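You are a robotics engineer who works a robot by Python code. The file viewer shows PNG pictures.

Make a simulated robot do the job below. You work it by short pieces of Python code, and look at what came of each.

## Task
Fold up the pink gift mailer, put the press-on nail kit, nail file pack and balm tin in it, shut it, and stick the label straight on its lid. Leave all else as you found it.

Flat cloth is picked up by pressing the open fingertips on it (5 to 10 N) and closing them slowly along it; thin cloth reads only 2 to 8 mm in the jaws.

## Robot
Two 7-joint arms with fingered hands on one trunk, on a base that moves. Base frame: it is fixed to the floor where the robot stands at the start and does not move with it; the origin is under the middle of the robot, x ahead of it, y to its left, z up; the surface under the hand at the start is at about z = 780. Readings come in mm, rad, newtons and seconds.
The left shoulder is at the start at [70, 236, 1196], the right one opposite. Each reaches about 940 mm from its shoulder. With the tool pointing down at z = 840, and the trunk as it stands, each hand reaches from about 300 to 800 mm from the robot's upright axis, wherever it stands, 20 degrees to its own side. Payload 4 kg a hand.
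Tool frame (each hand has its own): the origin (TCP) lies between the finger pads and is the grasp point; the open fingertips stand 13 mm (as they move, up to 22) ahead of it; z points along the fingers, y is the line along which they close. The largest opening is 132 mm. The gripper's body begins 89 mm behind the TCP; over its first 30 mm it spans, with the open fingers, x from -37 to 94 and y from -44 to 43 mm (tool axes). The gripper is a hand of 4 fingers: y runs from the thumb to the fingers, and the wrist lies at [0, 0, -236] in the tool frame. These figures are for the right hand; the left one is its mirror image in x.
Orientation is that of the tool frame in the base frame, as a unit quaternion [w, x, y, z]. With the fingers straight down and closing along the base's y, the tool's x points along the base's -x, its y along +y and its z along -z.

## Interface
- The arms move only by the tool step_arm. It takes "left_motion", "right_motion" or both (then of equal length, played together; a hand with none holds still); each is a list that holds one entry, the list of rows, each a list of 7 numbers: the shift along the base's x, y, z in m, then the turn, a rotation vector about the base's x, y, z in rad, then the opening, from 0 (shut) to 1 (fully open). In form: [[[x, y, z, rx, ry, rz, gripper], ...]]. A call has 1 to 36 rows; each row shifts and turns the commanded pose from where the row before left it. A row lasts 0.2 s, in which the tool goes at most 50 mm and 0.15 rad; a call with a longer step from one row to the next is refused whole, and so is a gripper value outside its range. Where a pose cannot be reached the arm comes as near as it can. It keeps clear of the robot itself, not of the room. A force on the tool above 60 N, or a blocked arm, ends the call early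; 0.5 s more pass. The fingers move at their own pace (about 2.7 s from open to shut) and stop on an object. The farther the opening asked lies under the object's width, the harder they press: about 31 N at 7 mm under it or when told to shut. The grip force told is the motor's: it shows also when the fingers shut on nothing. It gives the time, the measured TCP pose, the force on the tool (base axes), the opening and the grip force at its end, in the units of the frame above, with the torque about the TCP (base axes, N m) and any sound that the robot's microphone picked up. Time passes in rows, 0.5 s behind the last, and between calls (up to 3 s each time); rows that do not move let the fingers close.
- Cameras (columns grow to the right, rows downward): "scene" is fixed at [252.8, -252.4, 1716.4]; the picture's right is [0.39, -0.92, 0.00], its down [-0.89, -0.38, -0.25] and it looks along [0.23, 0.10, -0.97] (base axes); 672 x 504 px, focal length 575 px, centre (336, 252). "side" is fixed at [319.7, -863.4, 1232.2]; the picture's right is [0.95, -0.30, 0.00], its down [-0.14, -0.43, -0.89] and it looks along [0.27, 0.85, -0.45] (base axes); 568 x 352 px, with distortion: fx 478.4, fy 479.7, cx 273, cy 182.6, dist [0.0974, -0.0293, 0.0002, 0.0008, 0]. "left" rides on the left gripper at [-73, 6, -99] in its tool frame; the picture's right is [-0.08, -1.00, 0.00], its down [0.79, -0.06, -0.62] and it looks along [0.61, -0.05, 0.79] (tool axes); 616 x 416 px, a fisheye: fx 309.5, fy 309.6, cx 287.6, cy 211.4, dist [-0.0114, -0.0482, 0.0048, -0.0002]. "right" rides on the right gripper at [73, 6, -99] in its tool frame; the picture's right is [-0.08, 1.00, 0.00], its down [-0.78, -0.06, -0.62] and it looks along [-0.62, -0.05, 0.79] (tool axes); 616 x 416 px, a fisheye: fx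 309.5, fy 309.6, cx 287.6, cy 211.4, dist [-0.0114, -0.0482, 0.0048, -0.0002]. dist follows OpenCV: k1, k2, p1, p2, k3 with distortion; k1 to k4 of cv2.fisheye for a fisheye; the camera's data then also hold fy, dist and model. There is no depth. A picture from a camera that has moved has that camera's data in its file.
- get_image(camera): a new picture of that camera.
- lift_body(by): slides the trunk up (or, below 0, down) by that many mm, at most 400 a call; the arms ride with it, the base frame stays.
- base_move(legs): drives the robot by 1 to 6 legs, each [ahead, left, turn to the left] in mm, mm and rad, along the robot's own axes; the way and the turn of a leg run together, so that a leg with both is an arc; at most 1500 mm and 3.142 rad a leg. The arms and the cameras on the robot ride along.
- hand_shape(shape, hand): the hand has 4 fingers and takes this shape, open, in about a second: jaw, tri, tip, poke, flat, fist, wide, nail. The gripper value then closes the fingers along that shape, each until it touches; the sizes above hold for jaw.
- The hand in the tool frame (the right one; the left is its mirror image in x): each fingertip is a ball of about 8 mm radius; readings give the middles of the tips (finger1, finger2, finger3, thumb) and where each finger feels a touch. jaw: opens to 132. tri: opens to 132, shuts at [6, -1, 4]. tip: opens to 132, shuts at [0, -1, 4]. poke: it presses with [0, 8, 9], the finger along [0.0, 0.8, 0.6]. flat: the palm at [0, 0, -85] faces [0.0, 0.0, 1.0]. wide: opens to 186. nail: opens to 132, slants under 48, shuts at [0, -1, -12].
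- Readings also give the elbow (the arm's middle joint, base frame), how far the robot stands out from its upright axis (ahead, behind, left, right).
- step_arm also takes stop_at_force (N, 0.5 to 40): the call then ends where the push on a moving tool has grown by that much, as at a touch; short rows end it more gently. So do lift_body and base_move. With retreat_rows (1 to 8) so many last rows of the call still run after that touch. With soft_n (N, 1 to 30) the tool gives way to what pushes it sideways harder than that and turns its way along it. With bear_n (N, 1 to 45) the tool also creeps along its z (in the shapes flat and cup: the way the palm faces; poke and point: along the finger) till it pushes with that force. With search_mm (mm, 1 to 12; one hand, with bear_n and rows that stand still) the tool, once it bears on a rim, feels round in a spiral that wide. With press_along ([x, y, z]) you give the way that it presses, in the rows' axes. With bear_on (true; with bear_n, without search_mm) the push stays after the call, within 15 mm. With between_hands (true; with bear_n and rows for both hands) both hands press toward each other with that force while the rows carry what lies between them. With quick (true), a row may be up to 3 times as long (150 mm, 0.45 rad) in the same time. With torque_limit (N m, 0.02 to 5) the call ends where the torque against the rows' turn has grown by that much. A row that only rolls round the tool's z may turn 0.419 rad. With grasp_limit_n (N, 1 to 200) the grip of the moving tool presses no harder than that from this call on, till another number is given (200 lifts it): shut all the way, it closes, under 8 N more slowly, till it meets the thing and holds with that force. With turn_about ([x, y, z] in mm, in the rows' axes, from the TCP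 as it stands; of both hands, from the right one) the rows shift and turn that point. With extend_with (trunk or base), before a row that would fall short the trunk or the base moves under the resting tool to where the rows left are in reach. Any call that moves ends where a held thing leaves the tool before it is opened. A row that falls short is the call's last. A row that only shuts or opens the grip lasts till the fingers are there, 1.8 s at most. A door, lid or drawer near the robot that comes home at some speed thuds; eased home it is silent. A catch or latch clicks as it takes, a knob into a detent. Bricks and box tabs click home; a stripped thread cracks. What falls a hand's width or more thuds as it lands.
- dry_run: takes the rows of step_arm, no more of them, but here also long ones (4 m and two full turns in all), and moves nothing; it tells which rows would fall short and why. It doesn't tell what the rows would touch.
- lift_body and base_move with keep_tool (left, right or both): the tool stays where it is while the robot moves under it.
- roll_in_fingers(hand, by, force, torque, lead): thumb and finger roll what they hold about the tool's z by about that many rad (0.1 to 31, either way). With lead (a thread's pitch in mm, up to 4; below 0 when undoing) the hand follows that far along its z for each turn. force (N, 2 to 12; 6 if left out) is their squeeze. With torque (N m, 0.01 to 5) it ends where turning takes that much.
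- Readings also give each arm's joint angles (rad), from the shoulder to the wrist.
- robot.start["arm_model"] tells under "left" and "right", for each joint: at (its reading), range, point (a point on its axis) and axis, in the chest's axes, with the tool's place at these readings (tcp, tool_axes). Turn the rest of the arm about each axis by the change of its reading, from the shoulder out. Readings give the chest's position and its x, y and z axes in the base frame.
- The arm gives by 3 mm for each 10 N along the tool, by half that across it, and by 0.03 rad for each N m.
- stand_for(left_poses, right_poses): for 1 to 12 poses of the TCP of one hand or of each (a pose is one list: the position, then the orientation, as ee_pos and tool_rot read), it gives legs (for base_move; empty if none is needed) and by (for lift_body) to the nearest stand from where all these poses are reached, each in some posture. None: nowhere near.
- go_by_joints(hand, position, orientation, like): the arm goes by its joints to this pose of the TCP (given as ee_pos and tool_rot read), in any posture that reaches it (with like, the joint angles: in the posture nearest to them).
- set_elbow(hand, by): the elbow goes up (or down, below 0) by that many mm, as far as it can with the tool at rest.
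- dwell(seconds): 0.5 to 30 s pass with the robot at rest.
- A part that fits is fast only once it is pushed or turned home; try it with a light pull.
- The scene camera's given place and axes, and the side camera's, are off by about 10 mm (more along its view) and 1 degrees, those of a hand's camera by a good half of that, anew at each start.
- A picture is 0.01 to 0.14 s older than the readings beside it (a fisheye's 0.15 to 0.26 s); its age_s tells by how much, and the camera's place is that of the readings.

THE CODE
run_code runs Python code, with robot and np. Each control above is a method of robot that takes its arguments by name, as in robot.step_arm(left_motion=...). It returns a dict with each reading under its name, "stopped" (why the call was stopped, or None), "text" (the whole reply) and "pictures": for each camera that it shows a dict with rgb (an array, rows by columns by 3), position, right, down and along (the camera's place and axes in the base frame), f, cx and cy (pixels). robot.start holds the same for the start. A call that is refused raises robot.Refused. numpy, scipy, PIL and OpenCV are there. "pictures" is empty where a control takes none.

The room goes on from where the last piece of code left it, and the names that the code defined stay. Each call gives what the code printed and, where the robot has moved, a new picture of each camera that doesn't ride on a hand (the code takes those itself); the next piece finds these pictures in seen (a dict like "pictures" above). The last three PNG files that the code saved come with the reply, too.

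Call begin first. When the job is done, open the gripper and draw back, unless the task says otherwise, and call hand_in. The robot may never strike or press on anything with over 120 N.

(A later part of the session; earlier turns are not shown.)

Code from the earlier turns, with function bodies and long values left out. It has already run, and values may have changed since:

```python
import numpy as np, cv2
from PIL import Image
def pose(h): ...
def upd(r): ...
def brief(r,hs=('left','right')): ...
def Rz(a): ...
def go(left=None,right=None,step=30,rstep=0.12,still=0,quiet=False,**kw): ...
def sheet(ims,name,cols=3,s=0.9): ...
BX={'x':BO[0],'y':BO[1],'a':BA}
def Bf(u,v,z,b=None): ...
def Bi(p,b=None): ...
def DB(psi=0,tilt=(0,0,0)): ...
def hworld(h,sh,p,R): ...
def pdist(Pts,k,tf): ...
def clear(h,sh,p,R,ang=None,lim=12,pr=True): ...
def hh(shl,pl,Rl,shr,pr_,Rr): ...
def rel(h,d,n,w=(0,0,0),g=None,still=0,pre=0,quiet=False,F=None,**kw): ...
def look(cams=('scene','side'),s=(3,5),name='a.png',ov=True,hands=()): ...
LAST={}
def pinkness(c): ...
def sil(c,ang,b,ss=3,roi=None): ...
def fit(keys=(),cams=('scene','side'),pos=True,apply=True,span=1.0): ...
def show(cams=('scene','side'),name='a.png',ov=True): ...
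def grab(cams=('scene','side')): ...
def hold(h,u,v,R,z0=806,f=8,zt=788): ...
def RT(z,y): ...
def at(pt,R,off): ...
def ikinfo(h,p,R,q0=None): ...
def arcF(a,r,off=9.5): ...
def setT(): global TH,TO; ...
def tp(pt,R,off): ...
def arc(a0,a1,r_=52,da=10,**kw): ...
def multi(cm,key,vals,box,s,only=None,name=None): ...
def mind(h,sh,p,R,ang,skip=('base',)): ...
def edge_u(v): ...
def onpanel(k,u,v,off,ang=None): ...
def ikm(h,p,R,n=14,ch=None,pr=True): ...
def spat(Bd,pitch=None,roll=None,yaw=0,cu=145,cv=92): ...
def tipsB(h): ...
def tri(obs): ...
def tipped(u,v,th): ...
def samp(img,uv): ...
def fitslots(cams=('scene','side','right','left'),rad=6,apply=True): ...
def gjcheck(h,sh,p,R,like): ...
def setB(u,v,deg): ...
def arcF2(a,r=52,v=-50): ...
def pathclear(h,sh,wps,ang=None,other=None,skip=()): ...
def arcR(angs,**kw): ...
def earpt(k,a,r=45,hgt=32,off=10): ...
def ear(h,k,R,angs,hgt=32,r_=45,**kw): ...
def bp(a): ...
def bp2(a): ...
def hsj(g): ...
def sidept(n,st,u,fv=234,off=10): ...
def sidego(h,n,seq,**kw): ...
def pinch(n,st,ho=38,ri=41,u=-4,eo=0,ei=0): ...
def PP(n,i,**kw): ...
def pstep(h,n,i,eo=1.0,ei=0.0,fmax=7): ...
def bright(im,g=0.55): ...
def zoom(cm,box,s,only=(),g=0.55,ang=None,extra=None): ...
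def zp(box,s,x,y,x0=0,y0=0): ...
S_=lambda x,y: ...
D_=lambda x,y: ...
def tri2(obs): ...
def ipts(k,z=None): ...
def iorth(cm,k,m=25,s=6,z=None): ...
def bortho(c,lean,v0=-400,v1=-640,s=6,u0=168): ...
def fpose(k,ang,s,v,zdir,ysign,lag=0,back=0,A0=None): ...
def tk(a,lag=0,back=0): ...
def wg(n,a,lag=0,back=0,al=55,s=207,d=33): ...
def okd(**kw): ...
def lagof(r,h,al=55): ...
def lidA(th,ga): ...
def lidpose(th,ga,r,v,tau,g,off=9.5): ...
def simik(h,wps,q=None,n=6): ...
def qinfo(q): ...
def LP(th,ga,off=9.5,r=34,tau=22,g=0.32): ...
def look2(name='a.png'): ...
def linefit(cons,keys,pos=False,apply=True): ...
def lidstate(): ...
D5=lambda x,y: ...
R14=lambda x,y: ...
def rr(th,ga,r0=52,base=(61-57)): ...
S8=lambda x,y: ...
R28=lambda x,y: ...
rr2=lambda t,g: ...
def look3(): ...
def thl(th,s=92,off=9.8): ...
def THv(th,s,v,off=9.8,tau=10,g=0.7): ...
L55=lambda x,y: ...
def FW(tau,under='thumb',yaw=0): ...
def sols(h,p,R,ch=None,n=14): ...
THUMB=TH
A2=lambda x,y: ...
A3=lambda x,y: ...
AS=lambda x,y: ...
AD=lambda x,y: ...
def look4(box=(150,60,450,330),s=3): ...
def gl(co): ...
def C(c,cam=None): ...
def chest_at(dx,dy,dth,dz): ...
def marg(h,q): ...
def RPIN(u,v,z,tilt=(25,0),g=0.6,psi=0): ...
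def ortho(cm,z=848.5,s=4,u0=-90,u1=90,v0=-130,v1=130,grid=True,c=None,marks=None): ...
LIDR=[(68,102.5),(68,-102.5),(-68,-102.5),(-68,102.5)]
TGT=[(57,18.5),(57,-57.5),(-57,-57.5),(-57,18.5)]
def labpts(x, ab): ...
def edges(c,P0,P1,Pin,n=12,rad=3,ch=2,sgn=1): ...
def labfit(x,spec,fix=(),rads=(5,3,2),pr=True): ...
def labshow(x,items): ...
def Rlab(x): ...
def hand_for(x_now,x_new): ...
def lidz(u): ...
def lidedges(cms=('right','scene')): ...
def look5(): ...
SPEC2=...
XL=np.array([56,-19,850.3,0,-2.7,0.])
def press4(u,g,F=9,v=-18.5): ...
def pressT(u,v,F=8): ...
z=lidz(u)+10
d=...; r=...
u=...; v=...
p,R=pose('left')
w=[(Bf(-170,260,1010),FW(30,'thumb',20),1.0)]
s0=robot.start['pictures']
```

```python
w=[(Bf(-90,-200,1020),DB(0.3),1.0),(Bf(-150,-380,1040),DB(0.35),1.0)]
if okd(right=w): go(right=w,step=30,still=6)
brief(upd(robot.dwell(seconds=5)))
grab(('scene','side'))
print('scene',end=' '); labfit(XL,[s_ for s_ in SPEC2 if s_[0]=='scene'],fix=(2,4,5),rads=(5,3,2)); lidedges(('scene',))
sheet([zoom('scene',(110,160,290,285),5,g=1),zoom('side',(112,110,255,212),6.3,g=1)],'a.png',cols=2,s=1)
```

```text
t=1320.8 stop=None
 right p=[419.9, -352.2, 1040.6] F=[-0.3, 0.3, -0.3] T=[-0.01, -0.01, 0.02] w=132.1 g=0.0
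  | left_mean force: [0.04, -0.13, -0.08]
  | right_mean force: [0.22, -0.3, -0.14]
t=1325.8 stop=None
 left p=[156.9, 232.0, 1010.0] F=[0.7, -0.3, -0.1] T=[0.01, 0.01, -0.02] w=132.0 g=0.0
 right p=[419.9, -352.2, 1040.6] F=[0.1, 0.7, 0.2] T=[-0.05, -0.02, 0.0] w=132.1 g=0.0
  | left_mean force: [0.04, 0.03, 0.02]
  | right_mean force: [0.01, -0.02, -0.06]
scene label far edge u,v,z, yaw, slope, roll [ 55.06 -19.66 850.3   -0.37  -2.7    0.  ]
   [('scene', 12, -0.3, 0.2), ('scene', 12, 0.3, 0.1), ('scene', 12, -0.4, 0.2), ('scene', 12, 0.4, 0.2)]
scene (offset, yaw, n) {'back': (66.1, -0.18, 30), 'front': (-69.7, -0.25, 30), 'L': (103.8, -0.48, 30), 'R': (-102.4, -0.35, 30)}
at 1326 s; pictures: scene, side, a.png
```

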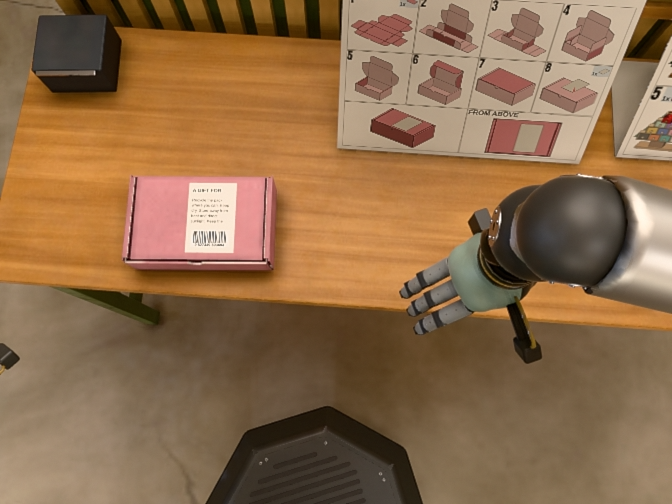

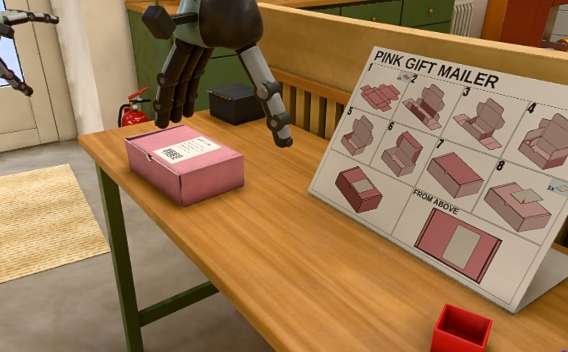

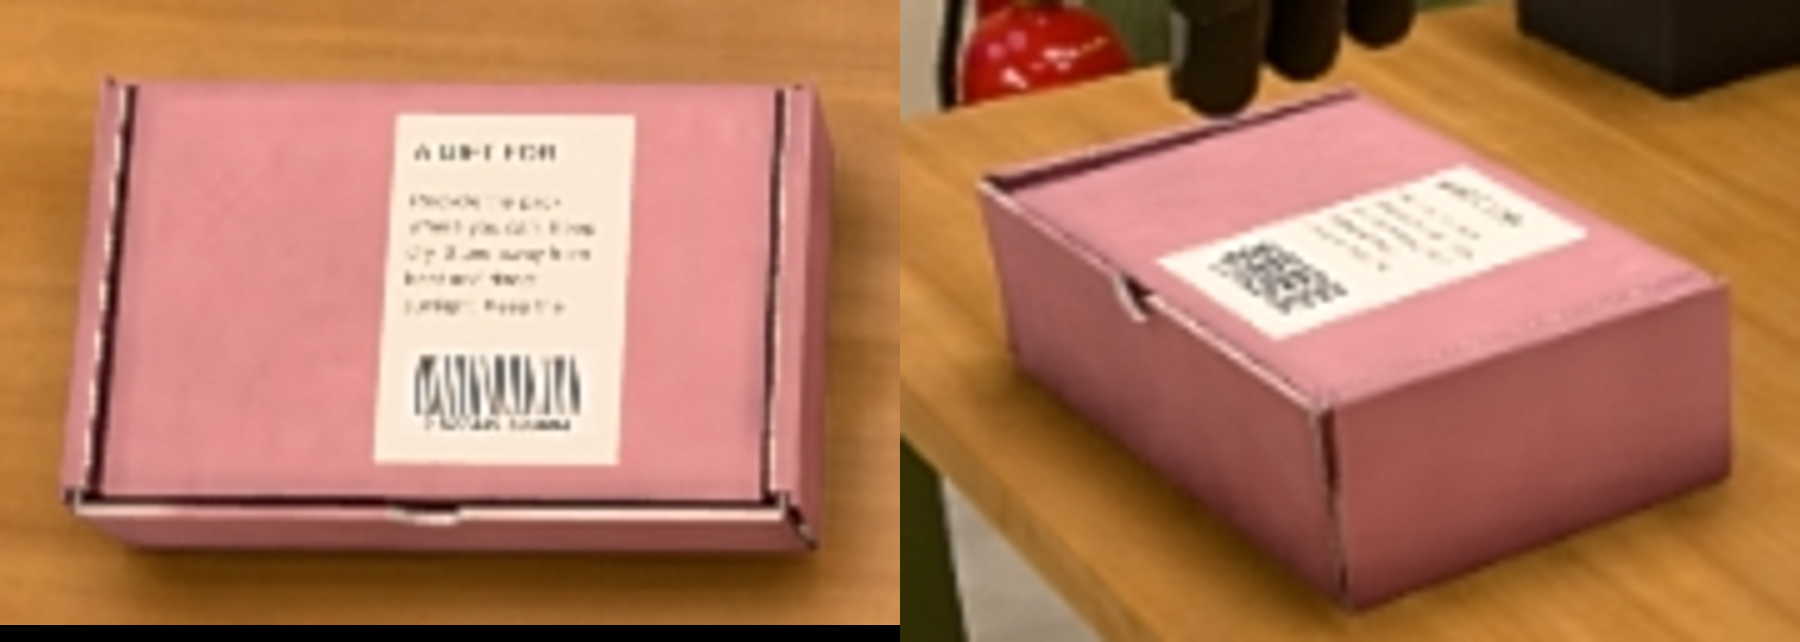

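Request:
hand_in()

```text
Handed in.
```

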